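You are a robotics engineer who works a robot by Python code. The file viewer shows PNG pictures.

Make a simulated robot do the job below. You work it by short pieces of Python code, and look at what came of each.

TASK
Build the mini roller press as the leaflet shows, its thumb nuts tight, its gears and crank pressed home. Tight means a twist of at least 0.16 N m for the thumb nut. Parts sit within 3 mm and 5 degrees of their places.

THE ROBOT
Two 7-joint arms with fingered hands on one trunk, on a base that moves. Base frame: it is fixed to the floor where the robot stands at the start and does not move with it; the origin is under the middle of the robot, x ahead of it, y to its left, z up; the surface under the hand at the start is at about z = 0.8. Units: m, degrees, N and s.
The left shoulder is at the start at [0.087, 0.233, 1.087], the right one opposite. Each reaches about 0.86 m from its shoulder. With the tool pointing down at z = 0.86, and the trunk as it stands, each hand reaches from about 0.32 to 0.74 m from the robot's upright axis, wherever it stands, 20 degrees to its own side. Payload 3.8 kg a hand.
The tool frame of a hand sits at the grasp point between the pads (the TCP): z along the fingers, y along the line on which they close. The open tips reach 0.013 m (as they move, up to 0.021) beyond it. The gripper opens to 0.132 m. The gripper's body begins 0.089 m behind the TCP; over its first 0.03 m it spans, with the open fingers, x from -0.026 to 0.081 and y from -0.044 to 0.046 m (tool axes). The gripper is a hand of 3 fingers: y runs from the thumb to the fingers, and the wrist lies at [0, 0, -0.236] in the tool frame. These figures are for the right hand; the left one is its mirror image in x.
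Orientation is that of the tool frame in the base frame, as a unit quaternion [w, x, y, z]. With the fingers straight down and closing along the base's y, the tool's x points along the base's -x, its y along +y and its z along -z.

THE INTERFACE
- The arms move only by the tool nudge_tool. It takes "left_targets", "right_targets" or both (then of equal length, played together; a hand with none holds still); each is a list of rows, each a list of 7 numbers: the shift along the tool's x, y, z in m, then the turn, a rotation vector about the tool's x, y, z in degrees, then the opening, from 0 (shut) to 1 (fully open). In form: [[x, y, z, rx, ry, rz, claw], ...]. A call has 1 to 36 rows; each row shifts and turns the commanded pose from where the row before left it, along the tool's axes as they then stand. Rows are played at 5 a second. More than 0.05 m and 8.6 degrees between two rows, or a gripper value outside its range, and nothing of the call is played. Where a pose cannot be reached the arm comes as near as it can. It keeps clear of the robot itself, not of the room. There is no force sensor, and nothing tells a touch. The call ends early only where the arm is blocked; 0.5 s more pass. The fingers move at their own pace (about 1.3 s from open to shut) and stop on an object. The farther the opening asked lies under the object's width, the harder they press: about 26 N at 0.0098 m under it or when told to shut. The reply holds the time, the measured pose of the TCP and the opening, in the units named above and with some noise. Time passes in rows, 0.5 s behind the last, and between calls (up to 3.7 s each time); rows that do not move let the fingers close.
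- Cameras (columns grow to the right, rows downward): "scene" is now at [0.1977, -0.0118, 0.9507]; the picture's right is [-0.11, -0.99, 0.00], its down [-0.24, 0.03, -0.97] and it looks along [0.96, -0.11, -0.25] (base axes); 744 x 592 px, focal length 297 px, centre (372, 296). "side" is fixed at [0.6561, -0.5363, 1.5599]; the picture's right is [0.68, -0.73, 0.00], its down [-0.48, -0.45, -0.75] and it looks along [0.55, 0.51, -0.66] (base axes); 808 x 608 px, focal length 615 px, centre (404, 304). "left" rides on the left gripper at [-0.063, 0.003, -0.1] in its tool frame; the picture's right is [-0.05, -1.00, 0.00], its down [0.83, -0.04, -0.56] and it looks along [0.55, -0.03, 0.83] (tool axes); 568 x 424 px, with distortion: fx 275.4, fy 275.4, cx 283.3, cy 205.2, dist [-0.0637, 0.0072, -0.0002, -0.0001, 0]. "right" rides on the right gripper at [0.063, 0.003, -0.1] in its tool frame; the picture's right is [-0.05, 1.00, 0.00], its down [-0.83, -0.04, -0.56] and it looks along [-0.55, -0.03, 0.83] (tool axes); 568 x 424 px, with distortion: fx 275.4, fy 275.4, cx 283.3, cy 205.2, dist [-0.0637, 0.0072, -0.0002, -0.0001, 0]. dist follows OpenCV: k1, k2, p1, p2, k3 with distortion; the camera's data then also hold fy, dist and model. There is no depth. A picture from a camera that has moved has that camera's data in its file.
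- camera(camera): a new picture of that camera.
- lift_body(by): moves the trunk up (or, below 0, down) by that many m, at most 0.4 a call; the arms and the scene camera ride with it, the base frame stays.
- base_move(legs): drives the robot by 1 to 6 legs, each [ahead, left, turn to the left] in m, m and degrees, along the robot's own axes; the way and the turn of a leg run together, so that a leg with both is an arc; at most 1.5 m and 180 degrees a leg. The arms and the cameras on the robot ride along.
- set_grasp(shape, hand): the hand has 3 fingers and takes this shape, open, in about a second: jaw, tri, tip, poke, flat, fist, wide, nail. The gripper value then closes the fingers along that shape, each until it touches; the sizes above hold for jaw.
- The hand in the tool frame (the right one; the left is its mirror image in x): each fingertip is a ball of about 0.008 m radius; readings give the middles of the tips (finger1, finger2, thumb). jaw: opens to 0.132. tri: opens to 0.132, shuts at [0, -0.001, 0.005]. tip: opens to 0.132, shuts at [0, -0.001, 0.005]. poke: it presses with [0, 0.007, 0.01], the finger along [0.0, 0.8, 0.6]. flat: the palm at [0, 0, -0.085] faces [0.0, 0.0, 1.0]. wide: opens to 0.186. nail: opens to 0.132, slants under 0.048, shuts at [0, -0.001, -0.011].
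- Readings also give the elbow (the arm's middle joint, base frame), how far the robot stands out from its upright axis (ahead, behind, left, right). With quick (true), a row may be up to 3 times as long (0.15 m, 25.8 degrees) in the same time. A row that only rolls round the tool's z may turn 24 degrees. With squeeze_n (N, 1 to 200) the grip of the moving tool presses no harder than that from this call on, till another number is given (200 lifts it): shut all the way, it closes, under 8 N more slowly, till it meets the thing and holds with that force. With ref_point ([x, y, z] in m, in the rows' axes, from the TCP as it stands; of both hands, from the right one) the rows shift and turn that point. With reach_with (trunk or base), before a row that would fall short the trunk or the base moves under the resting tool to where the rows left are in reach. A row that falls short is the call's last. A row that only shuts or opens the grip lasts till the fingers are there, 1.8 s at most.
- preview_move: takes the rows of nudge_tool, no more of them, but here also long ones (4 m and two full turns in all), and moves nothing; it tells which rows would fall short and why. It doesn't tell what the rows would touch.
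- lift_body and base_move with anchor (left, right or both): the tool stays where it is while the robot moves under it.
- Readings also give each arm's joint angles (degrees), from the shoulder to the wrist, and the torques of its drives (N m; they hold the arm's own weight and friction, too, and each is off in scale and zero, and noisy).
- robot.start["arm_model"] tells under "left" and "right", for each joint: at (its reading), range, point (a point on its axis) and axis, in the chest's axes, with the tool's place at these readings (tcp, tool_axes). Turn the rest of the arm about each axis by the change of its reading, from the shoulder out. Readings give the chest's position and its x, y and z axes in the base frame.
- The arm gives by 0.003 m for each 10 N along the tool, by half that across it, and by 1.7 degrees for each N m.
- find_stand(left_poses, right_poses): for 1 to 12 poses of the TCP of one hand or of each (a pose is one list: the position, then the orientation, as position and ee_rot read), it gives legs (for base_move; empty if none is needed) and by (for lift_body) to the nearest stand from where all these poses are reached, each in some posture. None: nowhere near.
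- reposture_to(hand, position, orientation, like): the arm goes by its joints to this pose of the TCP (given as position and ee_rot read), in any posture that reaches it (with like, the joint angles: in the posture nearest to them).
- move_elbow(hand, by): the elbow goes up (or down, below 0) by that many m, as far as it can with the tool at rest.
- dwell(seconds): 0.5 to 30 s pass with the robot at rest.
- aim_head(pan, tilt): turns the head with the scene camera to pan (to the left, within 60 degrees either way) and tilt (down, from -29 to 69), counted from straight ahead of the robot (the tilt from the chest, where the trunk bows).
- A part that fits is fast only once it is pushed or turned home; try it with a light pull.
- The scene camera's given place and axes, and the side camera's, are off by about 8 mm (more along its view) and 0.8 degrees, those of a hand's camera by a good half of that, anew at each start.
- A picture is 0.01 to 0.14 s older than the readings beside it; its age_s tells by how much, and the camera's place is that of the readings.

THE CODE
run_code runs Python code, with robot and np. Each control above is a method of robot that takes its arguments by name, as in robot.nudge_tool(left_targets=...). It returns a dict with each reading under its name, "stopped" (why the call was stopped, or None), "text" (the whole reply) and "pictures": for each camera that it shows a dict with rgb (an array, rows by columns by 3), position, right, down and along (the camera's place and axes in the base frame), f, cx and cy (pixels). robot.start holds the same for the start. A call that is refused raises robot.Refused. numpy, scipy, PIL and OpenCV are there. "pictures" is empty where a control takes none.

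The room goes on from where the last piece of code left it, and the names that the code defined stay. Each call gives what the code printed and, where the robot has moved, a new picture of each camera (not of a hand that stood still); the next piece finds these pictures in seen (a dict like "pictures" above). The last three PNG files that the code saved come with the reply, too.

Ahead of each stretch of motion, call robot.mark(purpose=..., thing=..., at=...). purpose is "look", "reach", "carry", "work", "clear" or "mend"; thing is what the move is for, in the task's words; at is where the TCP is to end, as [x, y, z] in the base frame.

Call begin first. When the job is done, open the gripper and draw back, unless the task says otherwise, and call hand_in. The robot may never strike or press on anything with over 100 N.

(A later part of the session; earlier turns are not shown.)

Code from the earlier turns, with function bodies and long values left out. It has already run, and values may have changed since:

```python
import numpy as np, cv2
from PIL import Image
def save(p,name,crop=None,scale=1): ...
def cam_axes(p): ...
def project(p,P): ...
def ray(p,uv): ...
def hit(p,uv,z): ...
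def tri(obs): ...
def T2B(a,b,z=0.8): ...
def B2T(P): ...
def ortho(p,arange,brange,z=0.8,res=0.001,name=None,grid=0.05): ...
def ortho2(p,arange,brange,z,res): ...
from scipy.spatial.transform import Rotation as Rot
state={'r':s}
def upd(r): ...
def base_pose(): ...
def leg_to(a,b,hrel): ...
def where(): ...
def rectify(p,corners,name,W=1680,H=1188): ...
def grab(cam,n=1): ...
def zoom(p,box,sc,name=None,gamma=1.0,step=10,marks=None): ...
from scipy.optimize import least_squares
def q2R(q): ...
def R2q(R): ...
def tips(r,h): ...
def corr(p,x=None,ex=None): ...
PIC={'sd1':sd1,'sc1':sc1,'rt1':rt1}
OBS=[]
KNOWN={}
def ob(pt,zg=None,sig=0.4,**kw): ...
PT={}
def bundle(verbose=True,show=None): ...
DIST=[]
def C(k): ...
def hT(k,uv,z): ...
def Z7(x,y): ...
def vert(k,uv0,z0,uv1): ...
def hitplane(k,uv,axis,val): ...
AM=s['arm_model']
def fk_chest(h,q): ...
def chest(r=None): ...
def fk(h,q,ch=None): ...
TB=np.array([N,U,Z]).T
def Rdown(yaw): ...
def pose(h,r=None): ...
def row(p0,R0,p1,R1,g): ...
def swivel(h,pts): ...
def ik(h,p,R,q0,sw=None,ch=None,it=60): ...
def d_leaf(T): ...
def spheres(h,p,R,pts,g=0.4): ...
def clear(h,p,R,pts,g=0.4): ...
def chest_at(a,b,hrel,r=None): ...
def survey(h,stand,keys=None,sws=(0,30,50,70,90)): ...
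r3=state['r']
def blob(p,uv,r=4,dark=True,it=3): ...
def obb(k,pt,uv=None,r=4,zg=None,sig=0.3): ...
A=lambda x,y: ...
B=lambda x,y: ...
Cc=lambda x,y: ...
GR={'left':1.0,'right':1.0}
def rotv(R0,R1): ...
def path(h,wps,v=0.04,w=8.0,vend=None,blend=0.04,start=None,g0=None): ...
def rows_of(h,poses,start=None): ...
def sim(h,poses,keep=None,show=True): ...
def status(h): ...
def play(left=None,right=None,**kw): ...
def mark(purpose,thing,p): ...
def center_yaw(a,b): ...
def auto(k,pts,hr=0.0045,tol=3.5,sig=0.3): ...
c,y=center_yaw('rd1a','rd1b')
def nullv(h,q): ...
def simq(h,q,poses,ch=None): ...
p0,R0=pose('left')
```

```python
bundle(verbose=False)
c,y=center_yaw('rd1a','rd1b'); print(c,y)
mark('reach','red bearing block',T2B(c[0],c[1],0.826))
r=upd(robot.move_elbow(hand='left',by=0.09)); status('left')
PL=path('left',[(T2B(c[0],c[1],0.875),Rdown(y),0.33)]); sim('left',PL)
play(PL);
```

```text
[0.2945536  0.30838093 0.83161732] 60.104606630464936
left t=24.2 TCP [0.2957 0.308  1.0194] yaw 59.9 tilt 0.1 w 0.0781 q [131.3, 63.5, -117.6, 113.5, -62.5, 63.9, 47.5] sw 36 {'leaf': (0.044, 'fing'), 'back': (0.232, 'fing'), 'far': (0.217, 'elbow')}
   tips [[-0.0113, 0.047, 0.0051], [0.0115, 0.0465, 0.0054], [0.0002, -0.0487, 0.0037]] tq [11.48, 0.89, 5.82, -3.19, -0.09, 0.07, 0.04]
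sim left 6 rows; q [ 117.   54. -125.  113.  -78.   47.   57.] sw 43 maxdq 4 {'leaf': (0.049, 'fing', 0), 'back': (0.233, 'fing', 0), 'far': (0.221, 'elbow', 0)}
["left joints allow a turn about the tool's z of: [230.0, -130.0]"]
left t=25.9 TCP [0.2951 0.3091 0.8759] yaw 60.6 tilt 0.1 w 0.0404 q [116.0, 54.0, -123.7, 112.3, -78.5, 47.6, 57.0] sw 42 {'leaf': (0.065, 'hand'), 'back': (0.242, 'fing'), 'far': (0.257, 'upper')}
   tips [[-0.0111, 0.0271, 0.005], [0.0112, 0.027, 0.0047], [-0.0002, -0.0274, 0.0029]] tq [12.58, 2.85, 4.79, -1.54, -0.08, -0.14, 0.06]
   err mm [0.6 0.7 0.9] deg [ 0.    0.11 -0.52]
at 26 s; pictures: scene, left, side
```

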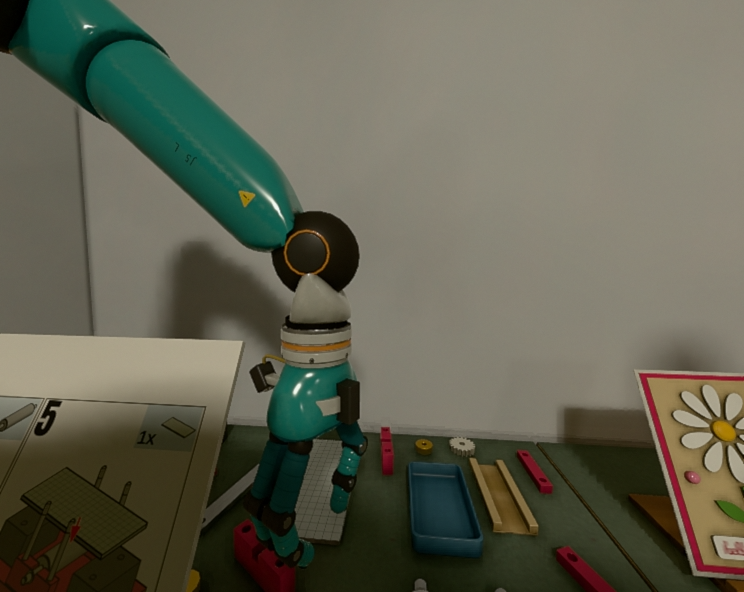

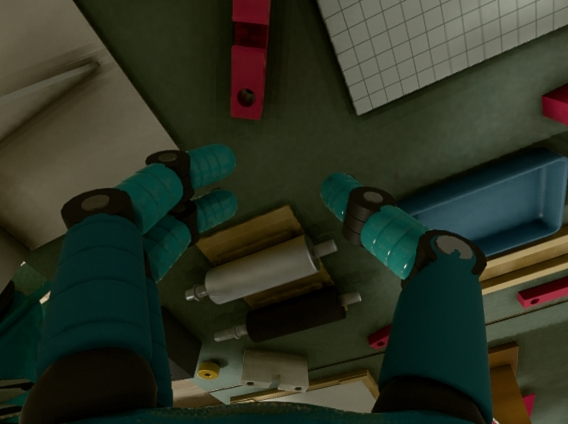

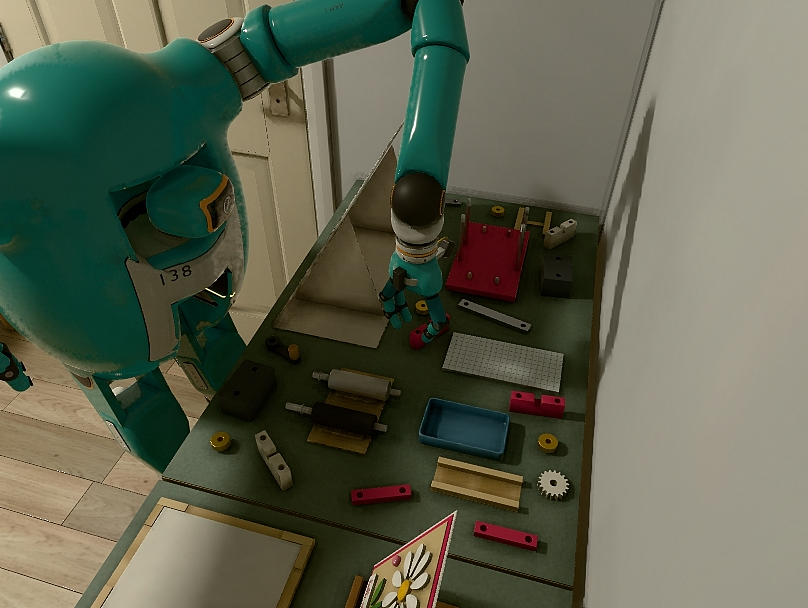

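```python
PIC['lt5']=grab('left',6); PIC['sc5']=grab('scene',4); PIC['sd5']=grab('side',4)
A_=zoom(PIC['sd3'],(370,270,490,390),6,None,0.7); B_=zoom(PIC['sd5'],(370,270,490,390),6,None,0.7,marks=project(C('sd5'),np.array([PT['rd1a'],PT['rd1b'],PT['nut3']])))
Image.fromarray(np.hstack([A_,B_])).save('a.png')
zoom(PIC['lt5'],(140,0,400,260),5,'b.png',0.6,marks=project(C('lt5'),np.array([PT['rd1a'],PT['rd1b'],PT['bed_fr'],PT['lf_foot']])))
d=np.abs(PIC['sd5']['rgb'].astype(int)-PIC['sd3']['rgb']).sum(2); save(np.clip(d*2,0,255).astype(np.uint8),'c.png',(160,170,620,590),2)
print(hT('lt5',(247,98),0.8316))
```

```text
[0.2949 0.344  0.8316]
at 26 s; pictures: a.png, b.png, c.png
```

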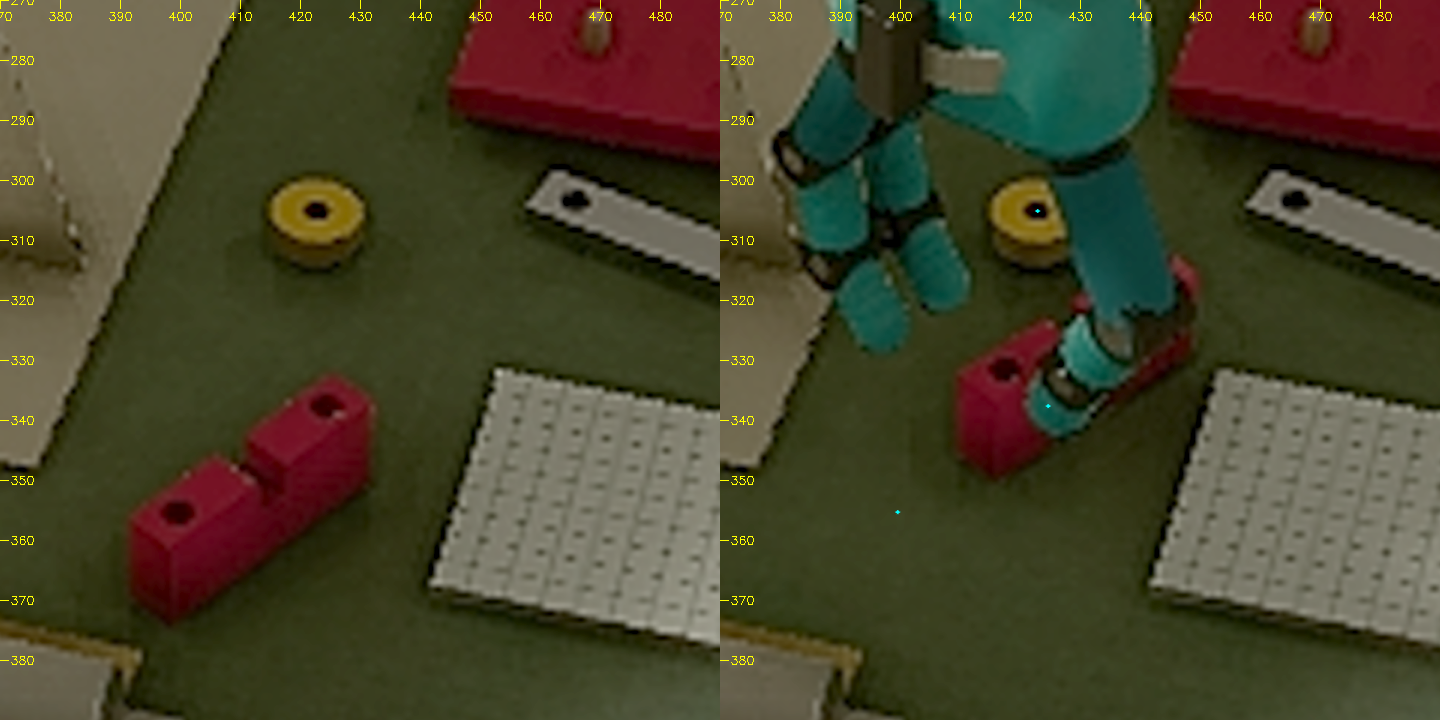

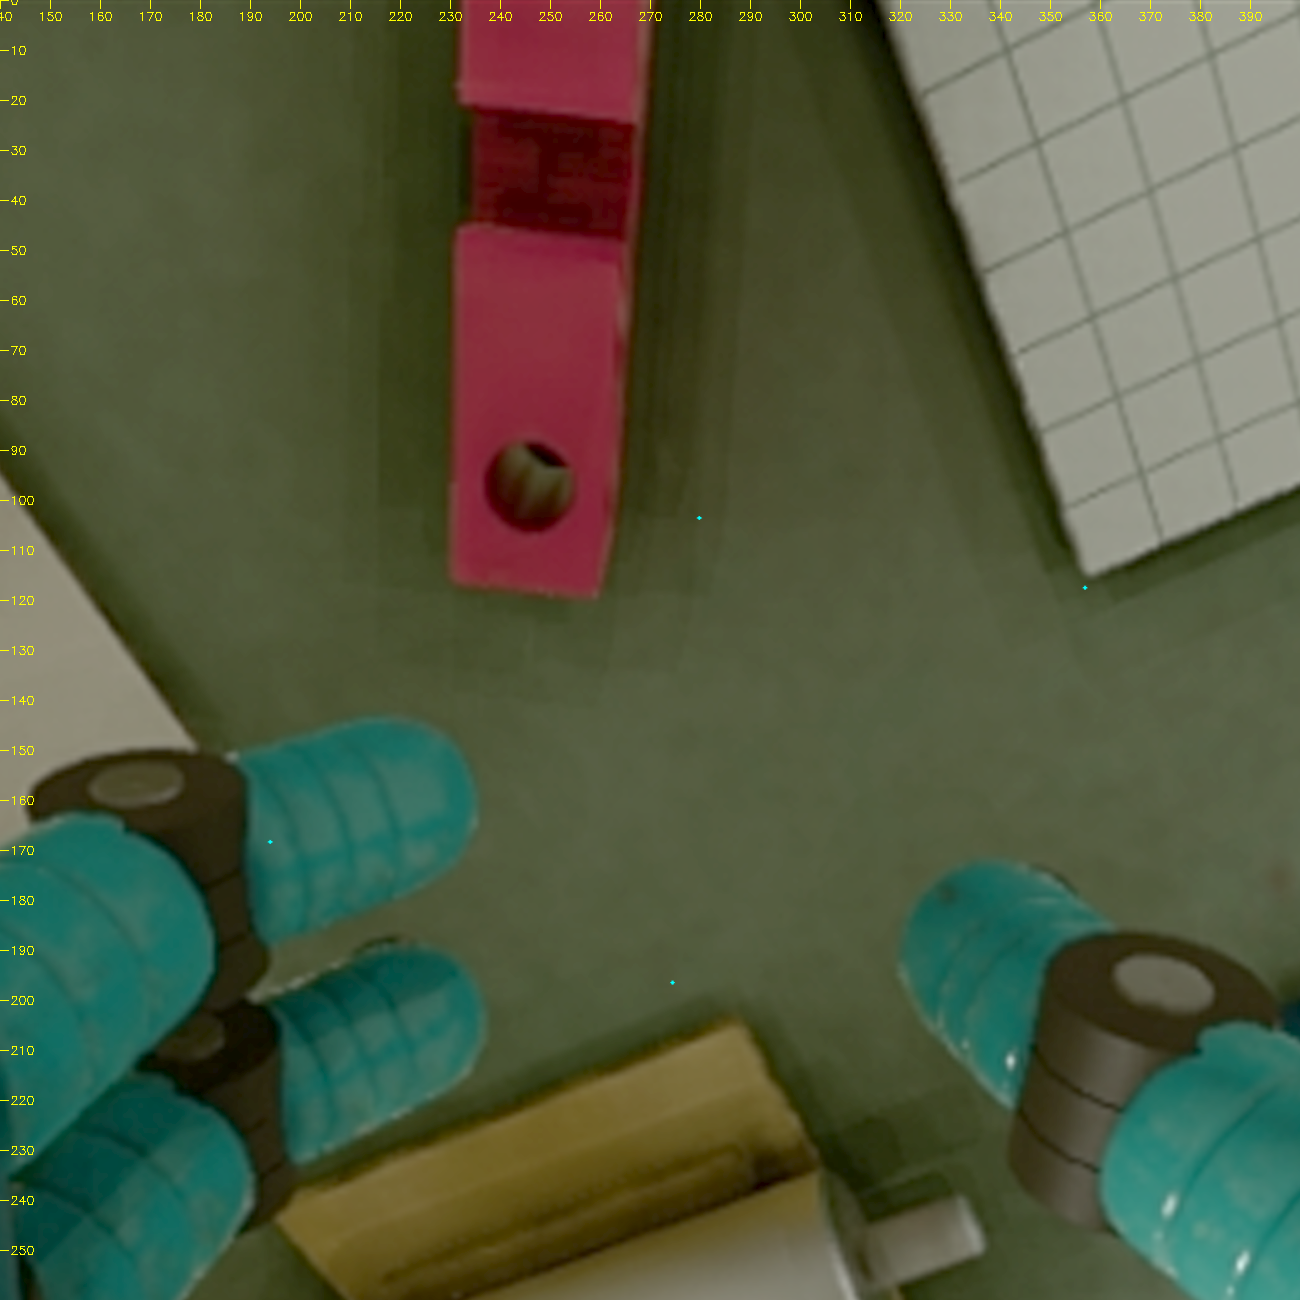

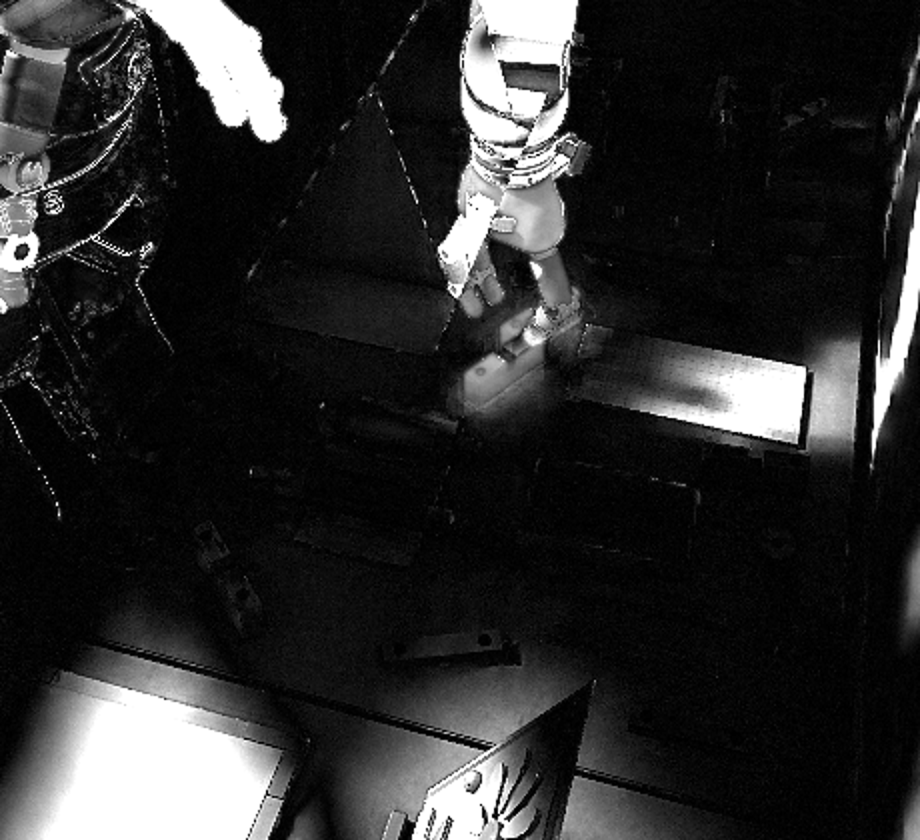

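```python
from scipy.ndimage import map_coordinates, gaussian_filter
def seg(a,b,n=None,t0=0.08,t1=0.92):
    a,b=np.array(a,float),np.array(b,float); L=np.linalg.norm(b-a); n=n or max(3,int(L/0.0015)); t=np.linspace(t0,t1,n)[:,None]
    return np.hstack([a+(b-a)*t,np.tile((b-a)/L,(n,1))])
def circ(c,r,n=28,ax=2,a0=0,a1=360):
    t=np.radians(np.linspace(a0,a1,n,endpoint=(a1-a0)<360)); e1,e2=np.eye(3)[(ax+1)%3],np.eye(3)[(ax+2)%3]
    return np.hstack([np.array(c,float)+r*(np.cos(t)[:,None]*e1+np.sin(t)[:,None]*e2),-np.sin(t)[:,None]*e1+np.cos(t)[:,None]*e2])
def tealmask(p):
    im=p['rgb'].astype(float); m=(im[...,1]>1.45*im[...,0]+4)&(im[...,2]>1.3*im[...,0]+4)&(im[...,1]>0.9*im[...,2])
    return cv2.dilate(m.astype(np.uint8),np.ones((7,7),np.uint8))>0
def edges(p,E,sr,thr=0.12,useteal=True):
    if '_f' not in p: p['_f']=gaussian_filter(np.sqrt(p['rgb'].astype(float)+4),(0.5,0.5,0)); p['_m']=tealmask(p)
    uv=project(p,E[:,:3]); t=project(p,E[:,:3]+1e-4*E[:,3:6])-uv; t/=np.linalg.norm(t,axis=1)[:,None]+1e-12; n=np.stack([-t[:,1],t[:,0]],1)
    ss=np.arange(-sr-0.5,sr+0.51,0.25); Q=uv[:,None]+n[:,None]*ss[None,:,None]
    V=np.stack([map_coordinates(p['_f'][...,c],[Q[...,1],Q[...,0]],order=3,mode='nearest',prefilter=False) for c in range(3)],-1)
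    G=np.linalg.norm(V[:,2:]-V[:,:-2],axis=2)*2; s2=ss[1:-1]; Gw=G*np.exp(-0.5*(s2/(1.2*sr))**2); k=Gw.argmax(1)
    ok=(k>0)&(k<len(s2)-1); k=np.clip(k,1,len(s2)-2); i=np.arange(len(k)); a,b,c=G[i,k-1],G[i,k],G[i,k+1]
    den=a-2*b+c; off=s2[k]+0.25*np.clip(np.where(den<-1e-9,0.5*(a-c)/np.minimum(den,-1e-9),0),-1.5,1.5)
    H,W=p['rgb'].shape[:2]; ok&=(b>thr)&(uv[:,0]>3)&(uv[:,0]<W-4)&(uv[:,1]>3)&(uv[:,1]<H-4)&((E[:,:3]-p['position'])@p['along']>0.02)
    if useteal: ok&=~p['_m'][np.clip(uv[:,1].round().astype(int),0,H-1),np.clip(uv[:,0].round().astype(int),0,W-1)]
    return uv+n*off[:,None],n,ok
def place(E,p,R): return np.hstack([E[:,:3]@R.T+p,E[:,3:6]@R.T])
def Tpose(x): return T2B(x[0],x[1],x[2]),TB@Rot.from_euler('ZYX',[x[3],x[4],x[5]],degrees=True).as_matrix()
def fit(cams,model,x0,sig,srs=(6,4,2.5,1.5,1.5),show=None,thr=0.12,sc=5,quiet=False):
    """x = a,b,z,yaw,pitch,roll,+shape params; model(x,cam)->edge points in part frame; sig: prior sd (0 = fixed)"""
    x0=np.array(x0,float); sig=np.array(sig,float); fr=sig>0; x=x0.copy()
    def W(x,c):
        p,R=Tpose(x); return place(model(x[6:],R.T@(c['position']-p)),p,R)
    def full(y): z=x0.copy(); z[fr]=x0[fr]+y*sig[fr]; return z
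    y=np.zeros(fr.sum())
    for sr in srs:
        M=[edges(c,W(x,c),sr,thr) for c in cams]
        def res(y):
            z=full(y); return np.concatenate([(((project(c,W(z,c)[:,:3])-m[0])*m[1]).sum(1)*m[2])/0.4 for c,m in zip(cams,M)]+[y,y,y][:1])
        so=least_squares(res,y,loss='cauchy',f_scale=max(1.5,sr*0.8)); y=so.x; x=full(y)
    e=so.fun[:-len(y)]*0.4; ok=np.concatenate([m[2] for m in M]); sd=np.zeros(len(x)); sd[fr]=np.sqrt(np.diag(np.linalg.pinv(so.jac.T@so.jac)))*sig[fr]
    if not quiet: print('fit',np.round(x,4).tolist(),'\n  sd',np.round(sd,4).tolist(),'n',ok.sum(),'/',len(ok),'med|e| %.2f'%np.median(np.abs(e[ok])))
    if show:
        ims=[]
        for c,m in zip(cams,M):
            uv=project(c,W(x,c)[:,:3]); H,Wd=c['rgb'].shape[:2]; u=uv[m[2]] if m[2].any() else uv
            box=(max(0,int(u[:,0].min()-25)),max(0,int(u[:,1].min()-25)),min(Wd,int(u[:,0].max()+25)),min(H,int(u[:,1].max()+25)))
            s_=min(sc,1400/len(cams)/(box[2]-box[0]),1000/(box[3]-box[1])); o=zoom(c,box,s_,None,0.6,step=20)
            for (a,b),g in zip(uv,m[2]): cv2.circle(o,(int((a-box[0])*s_*16),int((b-box[1])*s_*16)),16,(0,255,255) if g else (255,128,0),-1,cv2.LINE_AA,4)
            ims.append(o)
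        Hh=max(i.shape[0] for i in ims); Image.fromarray(np.hstack([np.pad(i,((0,Hh-i.shape[0]),(0,0),(0,0))) for i in ims])).save(show)
    return x
# bar-like part: origin at the middle of the top face, x along the length
def m_bar(s,cam):
    L,Wd,D,hr=s[:4]; E=[circ((sx*D/2,0,0),hr) for sx in(1,-1)]
    for sy in(1,-1): E+=[seg((-L/2,sy*Wd/2,0),(-0.008,sy*Wd/2,0),18),seg((0.008,sy*Wd/2,0),(L/2,sy*Wd/2,0),18),seg((sy*L/2,-Wd/2,0),(sy*L/2,Wd/2,0),8,0.2,0.8)]
    return np.vstack(E)
xb=fit([C('lt4')],m_bar,[0.2946,0.3084,0.8316,60.1,0,0,0.08,0.016,0.058,0.0045],[.003,.003,0,3,0,0,.003,.002,.002,.001],show='a.png')
x=fit([C('lt5')],m_bar,[0.3094,0.3691,0.8316,60.1,0,0,0.08,0.016,0.058,0.0045],[.003,.003,0,3,0,0,.003,.002,0,.001],show='b.png')
```

```text
fit [0.2945, 0.3083, 0.8316, 60.0914, 0.0, 0.0, 0.0805, 0.0165, 0.0581, 0.0046] 
  sd [0.0001, 0.0001, 0.0, 0.0977, 0.0, 0.0, 0.0002, 0.0001, 0.0002, 0.0001] n 144 / 144 med|e| 0.09
fit [0.3104, 0.3687, 0.8316, 57.0776, 0.0, 0.0, 0.0802, 0.0174, 0.058, 0.0047] 
  sd [0.0001, 0.0001, 0.0, 0.1492, 0.0, 0.0, 0.0002, 0.0001, 0.0, 0.0001] n 77 / 144 med|e| 0.25
at 26 s; pictures: a.png, b.png
```

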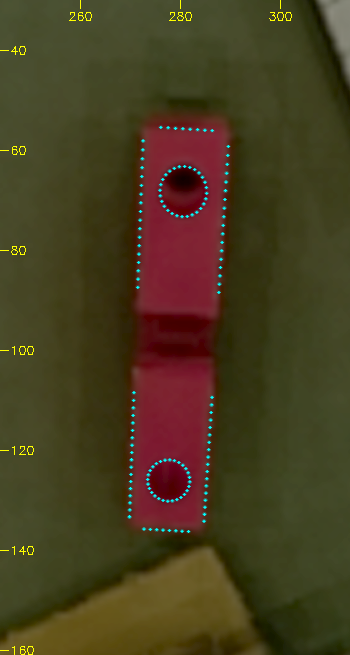

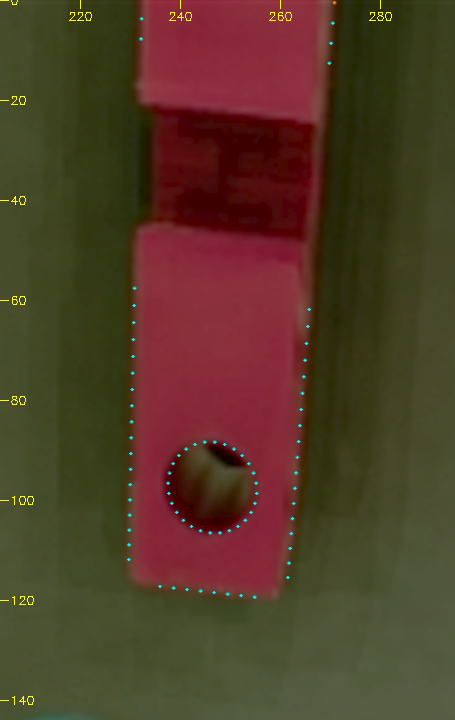

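```python
def m_box(s,cam,gap=0.0):
    L,Wd,D,hr,H=s[:5]; E=[circ((sx*D/2,0,0),hr) for sx in(1,-1)] if D>0 else []
    for sy in(1,-1):
        z=-H if sy*cam[1]>Wd/2 else 0
        E+=[seg((-L/2,sy*Wd/2,z),(-0.008,sy*Wd/2,z),18),seg((0.008,sy*Wd/2,z),(L/2,sy*Wd/2,z),18)]
        z=-H if sy*cam[0]>L/2 else 0
        E+=[seg((sy*L/2,-Wd/2,z),(sy*L/2,Wd/2,z),8,0.2,0.8)]
    return np.vstack(E)
x=fit([C('lt5')],m_box,[0.3104,0.3687,0.8316,58.5,0,0,0.0802,0.016,0.058,0.0046,0.0305],[.003,.003,0,3,0,0,0,.0005,0,0,0],show='b.png')
for k in('rd1a','rd1b'): PT[k+'_old']=PT[k]
mark('reach','red bearing block',T2B(x[0],x[1],0.8215))
PL=path('left',[(T2B(x[0],x[1],0.862),Rdown(x[3]),0.33),(T2B(x[0],x[1],0.8215),None,None)],v=0.025,vend=0.006,blend=0.015); sim('left',PL)
play(PL);
```

```text
fit [0.3099, 0.3691, 0.8316, 57.5426, 0.0, 0.0, 0.0802, 0.0161, 0.058, 0.0046, 0.0305] 
  sd [0.0001, 0.0001, 0.0, 0.1437, 0.0, 0.0, 0.0, 0.0001, 0.0, 0.0, 0.0] n 78 / 144 med|e| 0.14
sim left 6 rows; q [ 109.   59. -129.  111.  -86.   42.   51.] sw 45 maxdq 4 {'leaf': (0.068, 'hand', 0), 'back': (0.228, 'cam', 3), 'far': (0.215, 'elbow', 2)}
["left joints allow a turn about the tool's z of: [220.0, -120.0]"]
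left t=27.5 TCP [0.3102 0.3705 0.8215] yaw 57.2 tilt 0.3 w 0.043 q [107.7, 60.3, -125.8, 111.8, -87.9, 44.2, 50.9] sw 42 {'leaf': (0.072, 'fore'), 'back': (0.228, 'cam'), 'far': (0.212, 'elbow')}
   tips [[-0.0121, 0.0291, 0.0048], [0.0123, 0.0286, 0.0059], [-0.0001, -0.0302, 0.0037]] tq [13.02, 3.06, 4.72, -0.95, -0.08, -0.13, 0.05]
   err mm [0.3 1.4 0. ] deg [ 0.22 -0.24  0.36]
at 28 s; pictures: scene, left, side, b.png
```

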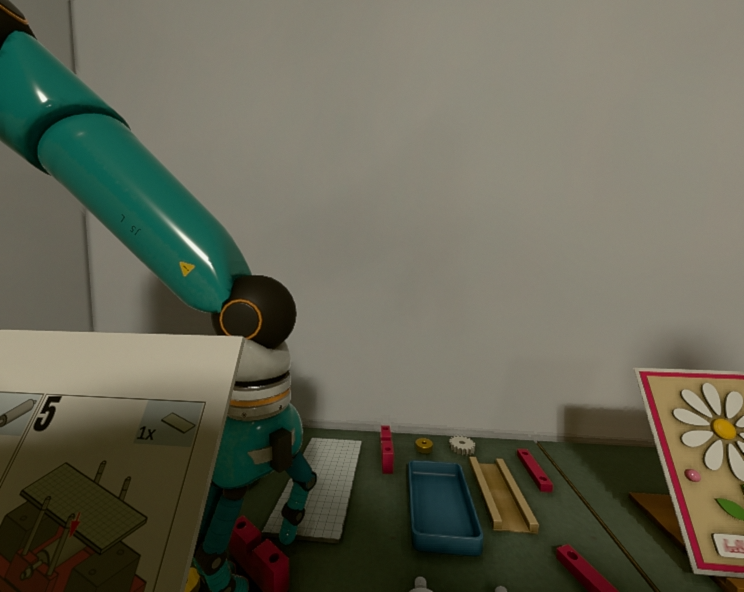

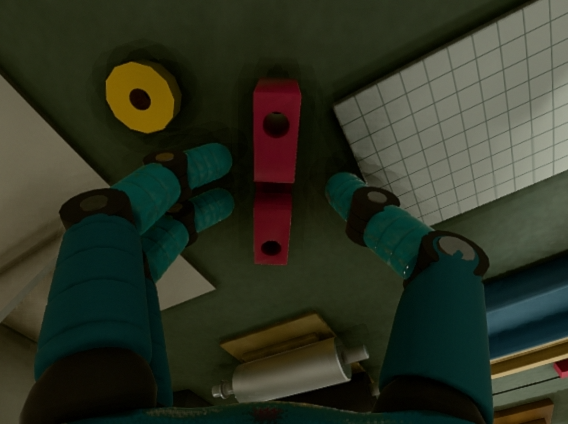

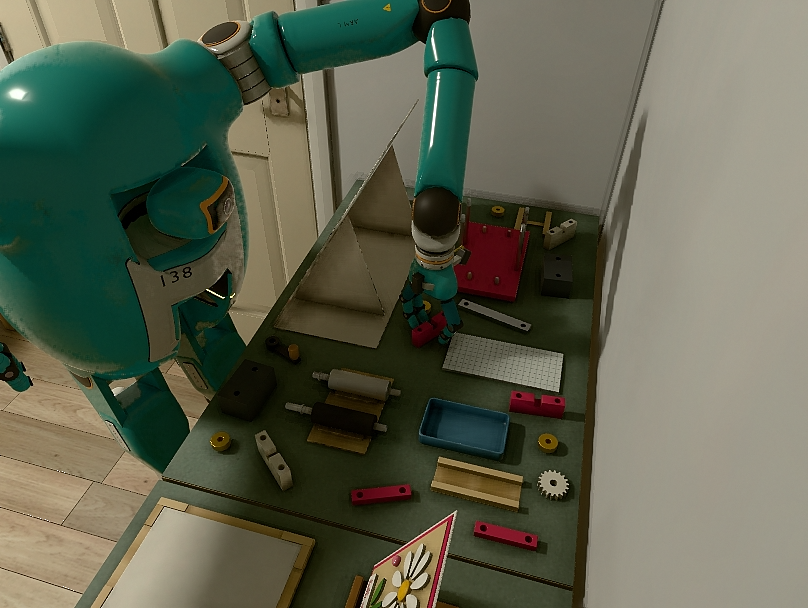

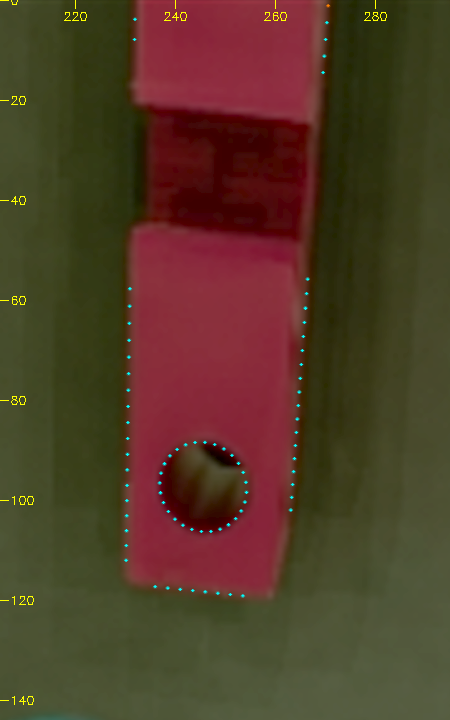

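```python
PIC['lt6']=grab('left',6)
x6=fit([C('lt6')],m_box,[0.3099,0.3691,0.8316,57.5,0,0,0.0802,0.016,0.058,0.0046,0.0305],[.003,.003,0.003,3,0,0,0.001,.0005,0,0.0005,0],show='b.png')
def holes_uv(k,x,D):
    p,R=Tpose(x); return project(C(k),np.array([p-R[:,0]*D/2,p+R[:,0]*D/2]))
uv=holes_uv('lt6',x6,0.058); uv5=holes_uv('lt5',x,0.058)
ob('rd1a2','rd',lt6=uv[0],lt5=uv5[0],sig=0.3); ob('rd1b2','rd',lt6=uv[1],sig=0.3); ob('rd1a2',sd5=(370+(1005-720)/6,270+369/6),sig=0.4); ob('nut3',sd5=Z7(159,876))
DIST+=[(a,b,0.058,0.0003) for a,b in[('rd1a2','rd1b2'),('rd1a','rd1b'),('rd2a','rd2b'),('wh1a','wh1b'),('cap1a','cap1b'),('cap2a','cap2b')]]
print(obb('lt6','nut3',(140,99.5),17,sig=0.5)); ob('bed_fr',lt5=(140+1089/5,578/5),sig=0.7)
zoom(PIC['lt6'],(90,40,400,310),4.5,'a.png',0.6,step=20,marks=project(C('lt6'),np.array([PT['nut3'],PT['bed_fl'],PT['lf_foot']]+list(tips(state['r'],'left')))))
bundle(show=['rd1','post','nut3'])
```

```text
fit [0.3077, 0.3674, 0.8238, 57.3417, 0.0, 0.0, 0.0814, 0.0178, 0.058, 0.0051, 0.0305] 
  sd [0.0001, 0.0002, 0.0003, 0.0536, 0.0, 0.0, 0.0003, 0.0001, 0.0, 0.0001, 0.0] n 125 / 144 med|e| 0.19
[139.6  98.9]
side [1.4 3.4 4.5] [-0.45  0.59 -0.05] sd [2.2 1.8 1.4] [0.09 0.12 0.08]
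scene [ 5.3  0.1 -9.4] [ 0.27 -0.51 -0.34] sd [1.1 1.5 1.1] [0.18 0.15 0.13]
left [ 2.6  2.4 -7. ] [-0.19  0.23 -0.36] sd [0.9 1.  1. ] [0.11 0.1  0.1 ]
right [ 3.   0.1 -2.4] [-0.31 -0.29 -0.31] sd [1.2 1.3 1.1] [0.1  0.13 0.11]
{'bed': np.float64(0.8034), 'cap': np.float64(0.8095), 'dk': np.float64(0.8399), 'nut': np.float64(0.8124), 'peg': np.float64(0.8253), 'plate': np.float64(0.8143), 'post': np.float64(0.9193), 'rd': np.float64(0.8295), 'table': np.float64(0.7992), 'tie': np.float64(0.8059), 'wh': np.float64(0.8365)}
lt3 rms 0.18 ex [-0.1  0.2 -0.2] [-0.02  0.01  0.  ] []
lt4 rms 0.20 ex [-0.  -0.6  1.7] [ 0.06  0.01 -0.06] []
lt5 rms 0.53 ex [-0.2 -0.2  0. ] [ 0.01 -0.02  0.01] []
lt6 rms 0.46 ex [ 0.4  0.8 -1.1] [-0.05  0.01  0.03] [('rd1a2', array([-0.1,  1. ]))]
rt1 rms 0.23 ex [0.2 0.1 0. ] [-0.01  0.01  0.02] []
rt3 rms 0.27 ex [-0.1 -0.1 -0.1] [ 0.   -0.02 -0.03] []
sc1 rms 0.18 ex [-0.1 -0.4 -0.9] [ 0.03 -0.03  0.05] []
sc3 rms 0.18 ex [0.3 0.4 0.8] [-0.01  0.   -0.07] []
sd1 rms 0.19 ex [ 0. -0.  0.] [0. 0. 0.] []
sd5 rms 0.16 ex [-0.  0. -0.] [-0. -0. -0.] []
nut3 [0.2819 0.4319 0.8125] [0.8 0.8 1.1]
postBL [0.4311 0.6386 0.9193] [2.2 1.3 2. ]
postBR [0.4312 0.5805 0.9193] [1.9 1.2 2. ]
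postFL [0.3189 0.6391 0.9193] [2.  1.6 2. ]
postFR [0.3186 0.5803 0.9194] [1.8 1.5 2. ]
rd1a [0.2804 0.2832 0.8296] [0.7 0.7 1.1]
rd1a2 [0.2946 0.3454 0.8292] [0.8 0.8 1.1]
rd1b [0.3095 0.3339 0.8295] [0.7 0.7 1.1]
rd1b2 [0.3256 0.3936 0.8296] [0.8 0.8 1.1]
at 28 s; pictures: b.png, a.png
```

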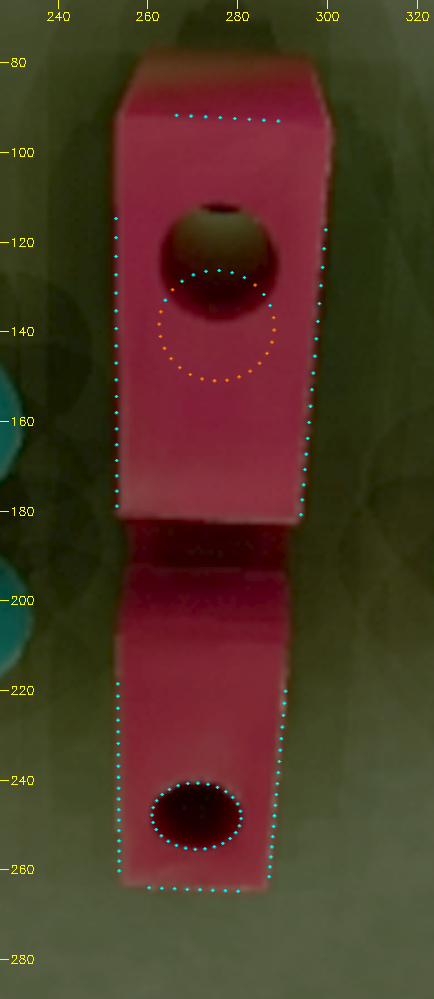

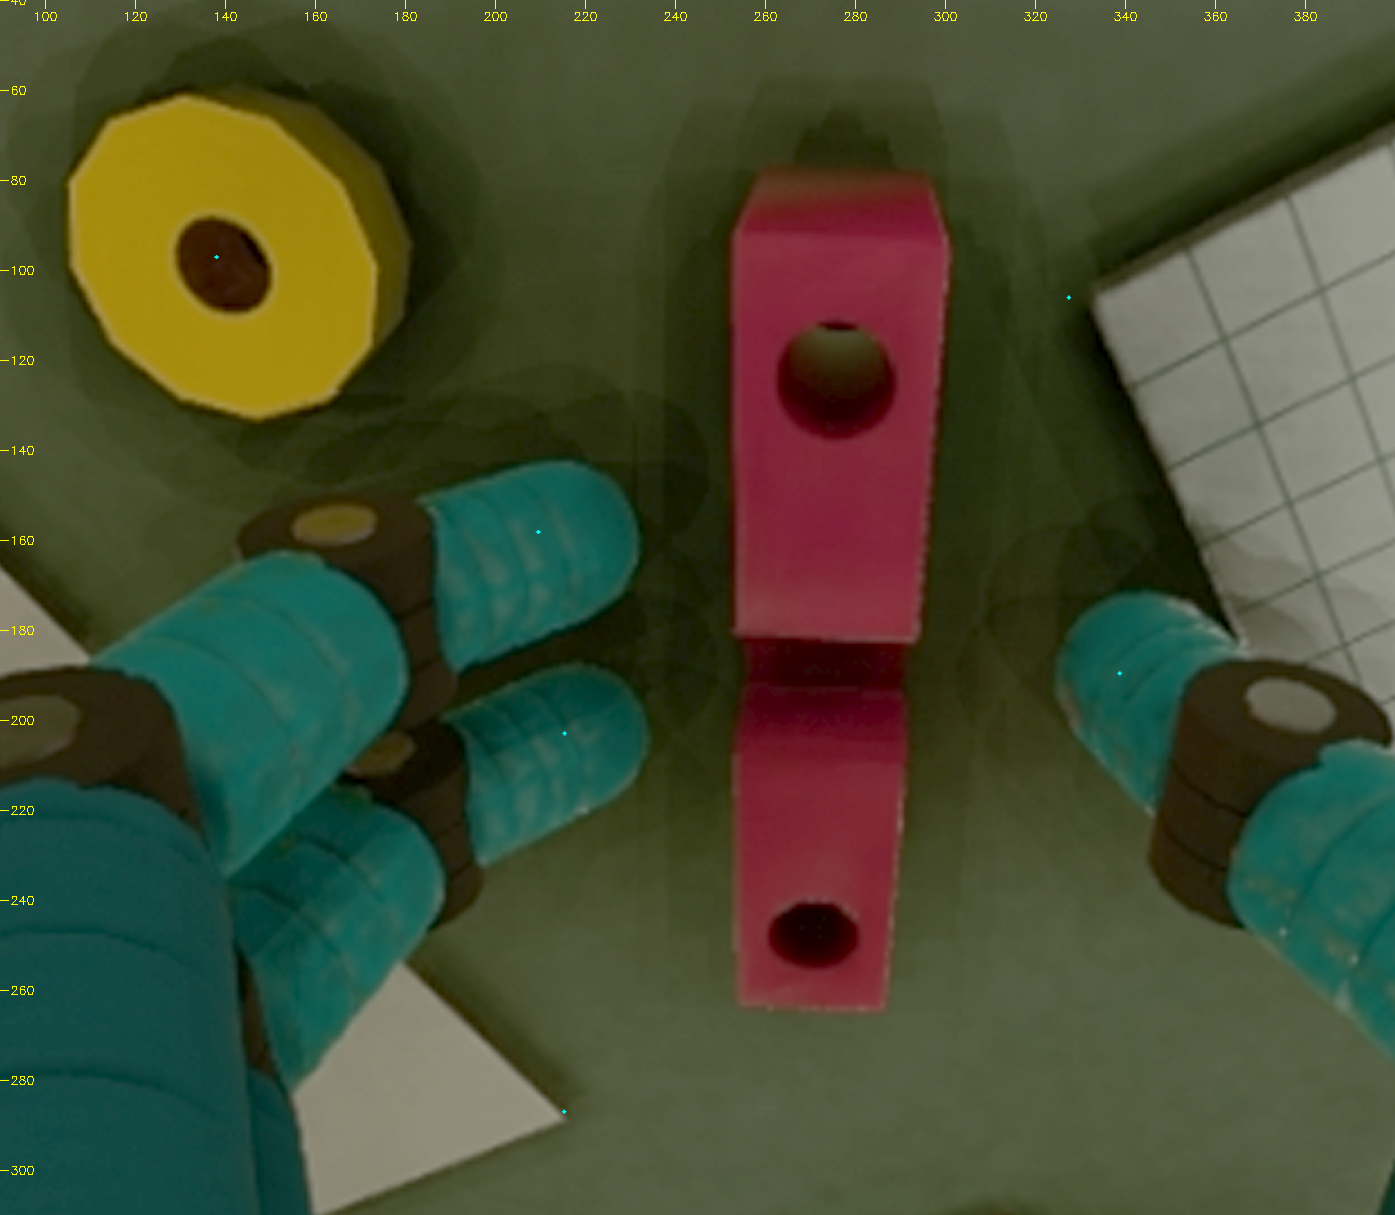

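```python
OBS[:]=[o for o in OBS if not(o[0]=='lt6' and o[1] in('rd1a2','rd1b2'))]
ob('rd1a2',lt6=(270.7,247.8),sig=0.3); ob('rd1b2',lt6=(275.8,124.5),sig=0.3); ob('bed_fl',lt6=(332.5,105.5),sig=1.0); ob('lf_foot',lt6=(215.5,288.5),sig=1.0)
# fingertips as tool-fixed points: a pseudo picture without pose error
def toolobs(k,h,uvs,sig=1.2):
    kk=k+'_t'; PIC[kk]=dict(PIC[k]); PIC[kk]['loose']=0.01
    for i,(P,uv) in enumerate(zip(tips(state['r'],h),uvs)):
        if uv is not None: KNOWN[kk+str(i)]=(P,0.0005); OBS.append((kk,kk+str(i),np.array(uv,float),sig))
toolobs('lt6','left',[(213,161),(217,204),(344,190.5)])
bundle(show=['rd1','post','nut3','lt6','peg'])
x6=fit([C('lt6')],m_box,[0.3101,0.3695,0.8305,57.3,0,0,0.0802,0.016,0.058,0.0046,0.0305],[.003,.003,0.003,3,0,0,0.001,.0005,0,0.0005,0],srs=(3,2,1.5),show='b.png')
def grip(h,g,n=1,**kw):
    r=upd(robot.nudge_tool(**{h+'_targets':[[0]*6+[g]]*n},**kw)); GR[h]=g; status(h); return r
grip('left',0.0,squeeze_n=14);
```

```text
side [1.9 1.6 7.3] [-0.51  0.51 -0.06] sd [2.1 1.7 1.2] [0.09 0.12 0.08]
scene [ 4.9  0.3 -9.2] [ 0.31 -0.5  -0.42] sd [1.1 1.5 1. ] [0.18 0.15 0.13]
left [ 0.4  2.3 -5.3] [-0.2   0.4  -0.31] sd [0.5 0.5 0.9] [0.1 0.1 0.1]
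right [ 4.1 -0.1 -2.4] [-0.31 -0.35 -0.36] sd [1.2 1.2 1.1] [0.1  0.13 0.11]
{'bed': np.float64(0.8045), 'cap': np.float64(0.8108), 'dk': np.float64(0.8407), 'nut': np.float64(0.8136), 'peg': np.float64(0.8268), 'plate': np.float64(0.8156), 'post': np.float64(0.9204), 'rd': np.float64(0.8305), 'table': np.float64(0.8001), 'tie': np.float64(0.8071), 'wh': np.float64(0.8375)}
lt3 rms 0.23 ex [ 0.3  0.3 -0.3] [-0.04  0.05  0.02] []
lt4 rms 0.18 ex [ 0.3 -0.3  0.7] [ 0.01  0.01 -0.07] []
lt5 rms 1.51 ex [-0.4 -1.5 -0.6] [ 0.04 -0.02  0.02] [('bed_fr', array([0.2, 3. ]))]
lt6 rms 0.95 ex [0.3 1.7 0.2] [-0.03  0.01  0.01] []
lt6_t rms 0.69 ex [-0. -0.  0.] [ 0. -0.  0.] []
rt1 rms 0.25 ex [0.1 0.3 0.1] [-0.04 -0.01  0.02] []
rt3 rms 0.29 ex [-0.  -0.3 -0.1] [ 0.03 -0.01 -0.04] []
sc1 rms 0.18 ex [ 0.2 -0.4 -0.7] [ 0.04 -0.03  0.06] []
sc3 rms 0.34 ex [-0.1  0.4  0.6] [-0.02  0.01 -0.09] []
sd1 rms 0.21 ex [-0.  0. -0.] [-0. -0.  0.] []
sd5 rms 0.53 ex [ 0. -0.  0.] [ 0.  0. -0.] []
lt6_t0 [0.2923 0.3961 0.8167] [0.4 0.4 0.5]
lt6_t1 [0.2794 0.3758 0.8154] [0.4 0.4 0.5]
lt6_t2 [0.3361 0.3541 0.8179] [0.4 0.5 0.5]
nut3 [0.2809 0.4307 0.8138] [0.7 0.6 1. ]
pegBL [0.3995 0.6892 0.8268] [2.3 1.5 2.1]
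pegBR [0.3991 0.53   0.8268] [1.7 1.1 2.1]
pegFL [0.3475 0.6899 0.8268] [2.2 1.6 2.1]
pegFR [0.347  0.5306 0.8268] [1.6 1.3 2.1]
postBL [0.4292 0.636  0.9204] [2.2 1.2 2. ]
postBR [0.4294 0.5786 0.9204] [1.9 1.1 2. ]
postFL [0.3178 0.6365 0.9204] [2.  1.6 2. ]
postFR [0.3176 0.5783 0.9204] [1.8 1.4 2. ]
rd1a [0.2795 0.2832 0.8306] [0.6 0.5 0.9]
rd1a2 [0.2939 0.3474 0.8304] [0.8 0.5 0.9]
rd1b [0.3085 0.3338 0.8305] [0.6 0.5 0.9]
rd1b2 [0.3261 0.3979 0.8304] [0.8 0.5 1. ]
fit [0.309, 0.3706, 0.8289, 56.5756, 0.0, 0.0, 0.0807, 0.0173, 0.058, 0.0048, 0.0305] 
  sd [0.0001, 0.0001, 0.0002, 0.0993, 0.0, 0.0, 0.0002, 0.0001, 0.0, 0.0, 0.0] n 95 / 144 med|e| 0.16
left t=29.4 TCP [0.3101 0.3703 0.8219] yaw 57.2 tilt 0.4 w 0.0125 q [107.7, 60.3, -125.8, 111.8, -88.0, 44.1, 51.0] sw 42 {'leaf': (0.072, 'fore'), 'back': (0.228, 'cam'), 'far': (0.212, 'elbow')}
   tips [[-0.0126, 0.0145, 0.0056], [0.0117, 0.0142, 0.0054], [0.0003, -0.0143, 0.0048]] tq [12.51, 2.25, 5.03, -1.25, 0.01, -0.03, 0.0]
at 29 s; pictures: scene, left, side, b.png
```

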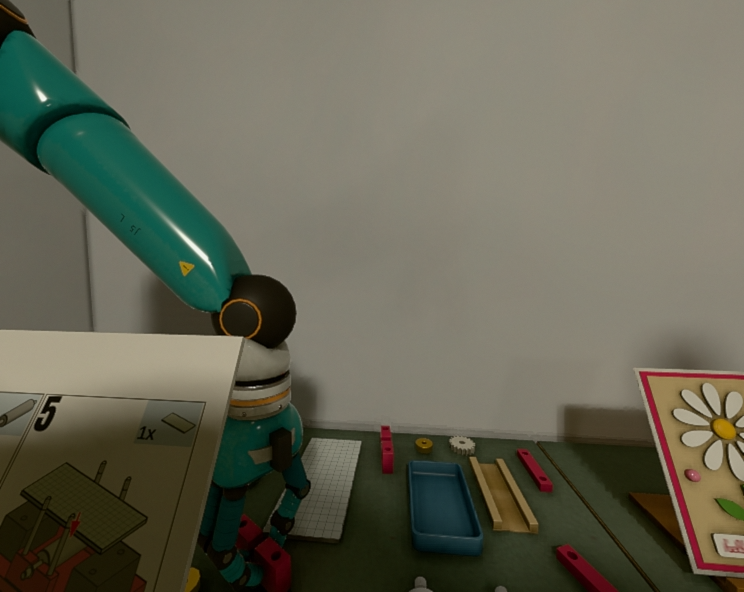

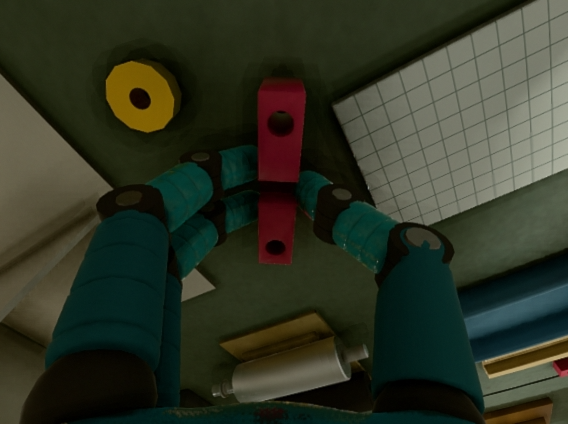

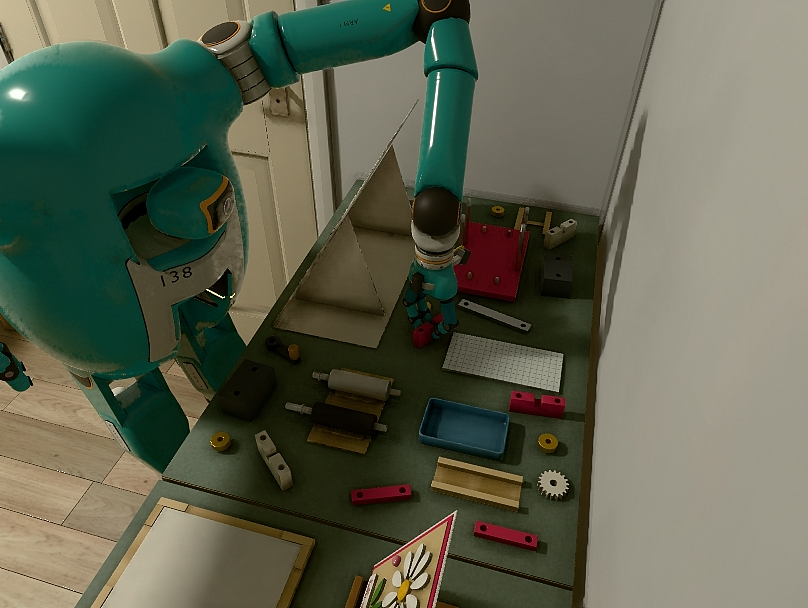

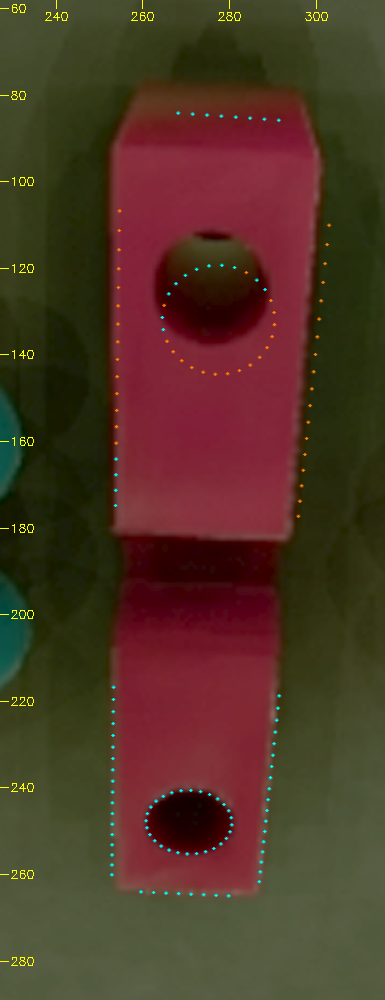

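```python
OBS[:]=[o for o in OBS if not(o[0] in('lt5','sd5') and o[1]=='rd1a2')]
bundle(show=['rd1','post','nut3'])
PIC['lt7']=grab('left',6)
def init2(k,uva,uvb,z):
    A,Bq=B2T(hit(C(k),uva,z)),B2T(hit(C(k),uvb,z)); d=Bq-A; c=(A+Bq)/2
    return [c[0],c[1],z,np.degrees(np.arctan2(d[1],d[0])),0,0],np.linalg.norm(d)
i0,d=init2('lt7',(275,247),(280.6,123.5),0.8305); print(i0,d)
x7=fit([C('lt7')],m_bar,i0+[0.0802,0.016,0.058,0.0046],[.002,.002,0.002,2,0,0,0.001,.0005,0,0.0005],srs=(3,2,1.5),show='b.png')
def inhand(h,x,r=None):
    p,R=pose(h,r); P,Q=Tpose(x); t,M=R.T@(P-p),R.T@Q; print('in hand t',(t*1000).round(1),'rot',np.degrees(Rot.from_matrix(M@np.round(M).T).as_rotvec()).round(2)); return t,M
IH=inhand('left',x7)
```

```text
side [1.  1.7 8.3] [-0.48  0.56 -0.1 ] sd [2.1 1.7 1.2] [0.09 0.11 0.08]
scene [ 4.9 -0.6 -8.7] [ 0.25 -0.51 -0.35] sd [1.1 1.5 1. ] [0.18 0.15 0.13]
left [ 0.2  2.4 -4.7] [-0.16  0.4  -0.33] sd [0.5 0.5 0.8] [0.1 0.1 0.1]
right [ 4.3  0.  -2.5] [-0.3  -0.31 -0.32] sd [1.1 1.2 1.1] [0.1  0.12 0.1 ]
{'bed': np.float64(0.8053), 'cap': np.float64(0.8111), 'dk': np.float64(0.8408), 'nut': np.float64(0.8136), 'peg': np.float64(0.8275), 'plate': np.float64(0.8163), 'post': np.float64(0.9211), 'rd': np.float64(0.8315), 'table': np.float64(0.8002), 'tie': np.float64(0.8079), 'wh': np.float64(0.8376)}
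lt3 rms 0.17 ex [ 0.3  0.5 -0.6] [-0.04  0.02  0.02] []
lt4 rms 0.16 ex [ 0.2 -0.3  0.2] [ 0.03  0.01 -0.04] []
lt5 rms 0.30 ex [0.1 0.3 0.1] [-0.02  0.01  0.01] []
lt6 rms 0.36 ex [-0.3 -0.2  0.2] [ 0.01 -0.01 -0.  ] []
lt6_t rms 0.60 ex [-0. -0.  0.] [ 0. -0.  0.] []
rt1 rms 0.23 ex [0.1 0.3 0.1] [-0.05 -0.    0.02] []
rt3 rms 0.28 ex [-0.  -0.3 -0.1] [ 0.04 -0.01 -0.04] []
sc1 rms 0.18 ex [ 0.1 -0.3 -0.6] [ 0.03 -0.04  0.04] []
sc3 rms 0.18 ex [-0.   0.3  0.5] [-0.02  0.01 -0.06] []
sd1 rms 0.19 ex [-0.  0.  0.] [-0. -0. -0.] []
sd5 rms 0.07 ex [ 0. -0. -0.] [ 0.  0. -0.] []
nut3 [0.2813 0.4321 0.8136] [0.6 0.6 0.9]
postBL [0.4289 0.6361 0.9211] [2.1 1.2 2. ]
postBR [0.4291 0.5787 0.9211] [1.8 1.1 2. ]
postFL [0.3177 0.6365 0.9211] [1.9 1.6 2. ]
postFR [0.3175 0.5784 0.9211] [1.7 1.4 2. ]
rd1a [0.2795 0.2836 0.8315] [0.6 0.5 0.9]
rd1a2 [0.2952 0.3512 0.8315] [0.7 0.6 0.9]
rd1b [0.3085 0.3342 0.8314] [0.6 0.5 0.9]
rd1b2 [0.3265 0.4001 0.8315] [0.6 0.6 0.9]
[np.float64(0.3123924953578519), np.float64(0.3737134210979133), 0.8305, np.float64(57.69055244119111), 0, 0] 0.05901156619258209
fit [0.3129, 0.3746, 0.8323, 57.912, 0.0, 0.0, 0.0798, 0.0161, 0.058, 0.0046] 
  sd [0.0, 0.0001, 0.0001, 0.044, 0.0, 0.0, 0.0001, 0.0001, 0.0, 0.0] n 136 / 144 med|e| 0.16
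in hand t [ -5.1  -0.1 -10.4] rot [-0.34  0.13 -0.73]
at 29 s; pictures: b.png
```

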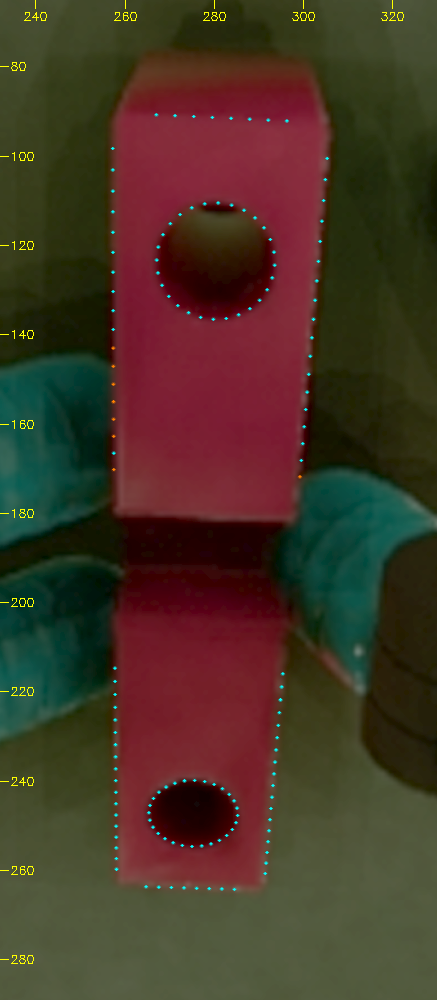

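```python
p0=B2T(pose('left')[0])
mark('carry','red bearing block',T2B(0.3176,0.602,0.837))
PL=path('left',[(T2B(p0[0],p0[1],0.90),None,None),(T2B(0.33,0.46,0.975),Rdown(75),None),(T2B(0.335,0.585,0.975),Rdown(90),None)],v=0.035); sim('left',PL)
play(PL);
```

```text
sim left 11 rows; q [ 129.  103. -131.  112.  -77.   71.   42.] sw 23 maxdq 5 {'leaf': (0.075, 'fore', 0), 'back': (0.202, 'fing', 10), 'far': (0.034, 'elbow', 10)}
["left joints allow a turn about the tool's z of: [210.0, -130.0]"]
left t=32.2 TCP [0.3356 0.5844 0.9764] yaw 90.1 tilt 0.3 w 0.0124 q [120.6, 102.9, -122.5, 111.7, -76.7, 72.5, 42.1] sw 22 {'leaf': (0.092, 'fing'), 'back': (0.199, 'fing'), 'far': (0.036, 'elbow')}
   tips [[-0.0126, 0.0145, 0.0056], [0.0117, 0.0142, 0.0054], [0.0003, -0.0143, 0.0048]] tq [7.95, -2.83, 6.74, -1.77, -0.08, 0.01, 0.05]
   err mm [ 0.6 -0.6  1.4] deg [-0.17 -0.28 -0.09]
at 32 s; pictures: scene, left, side
```

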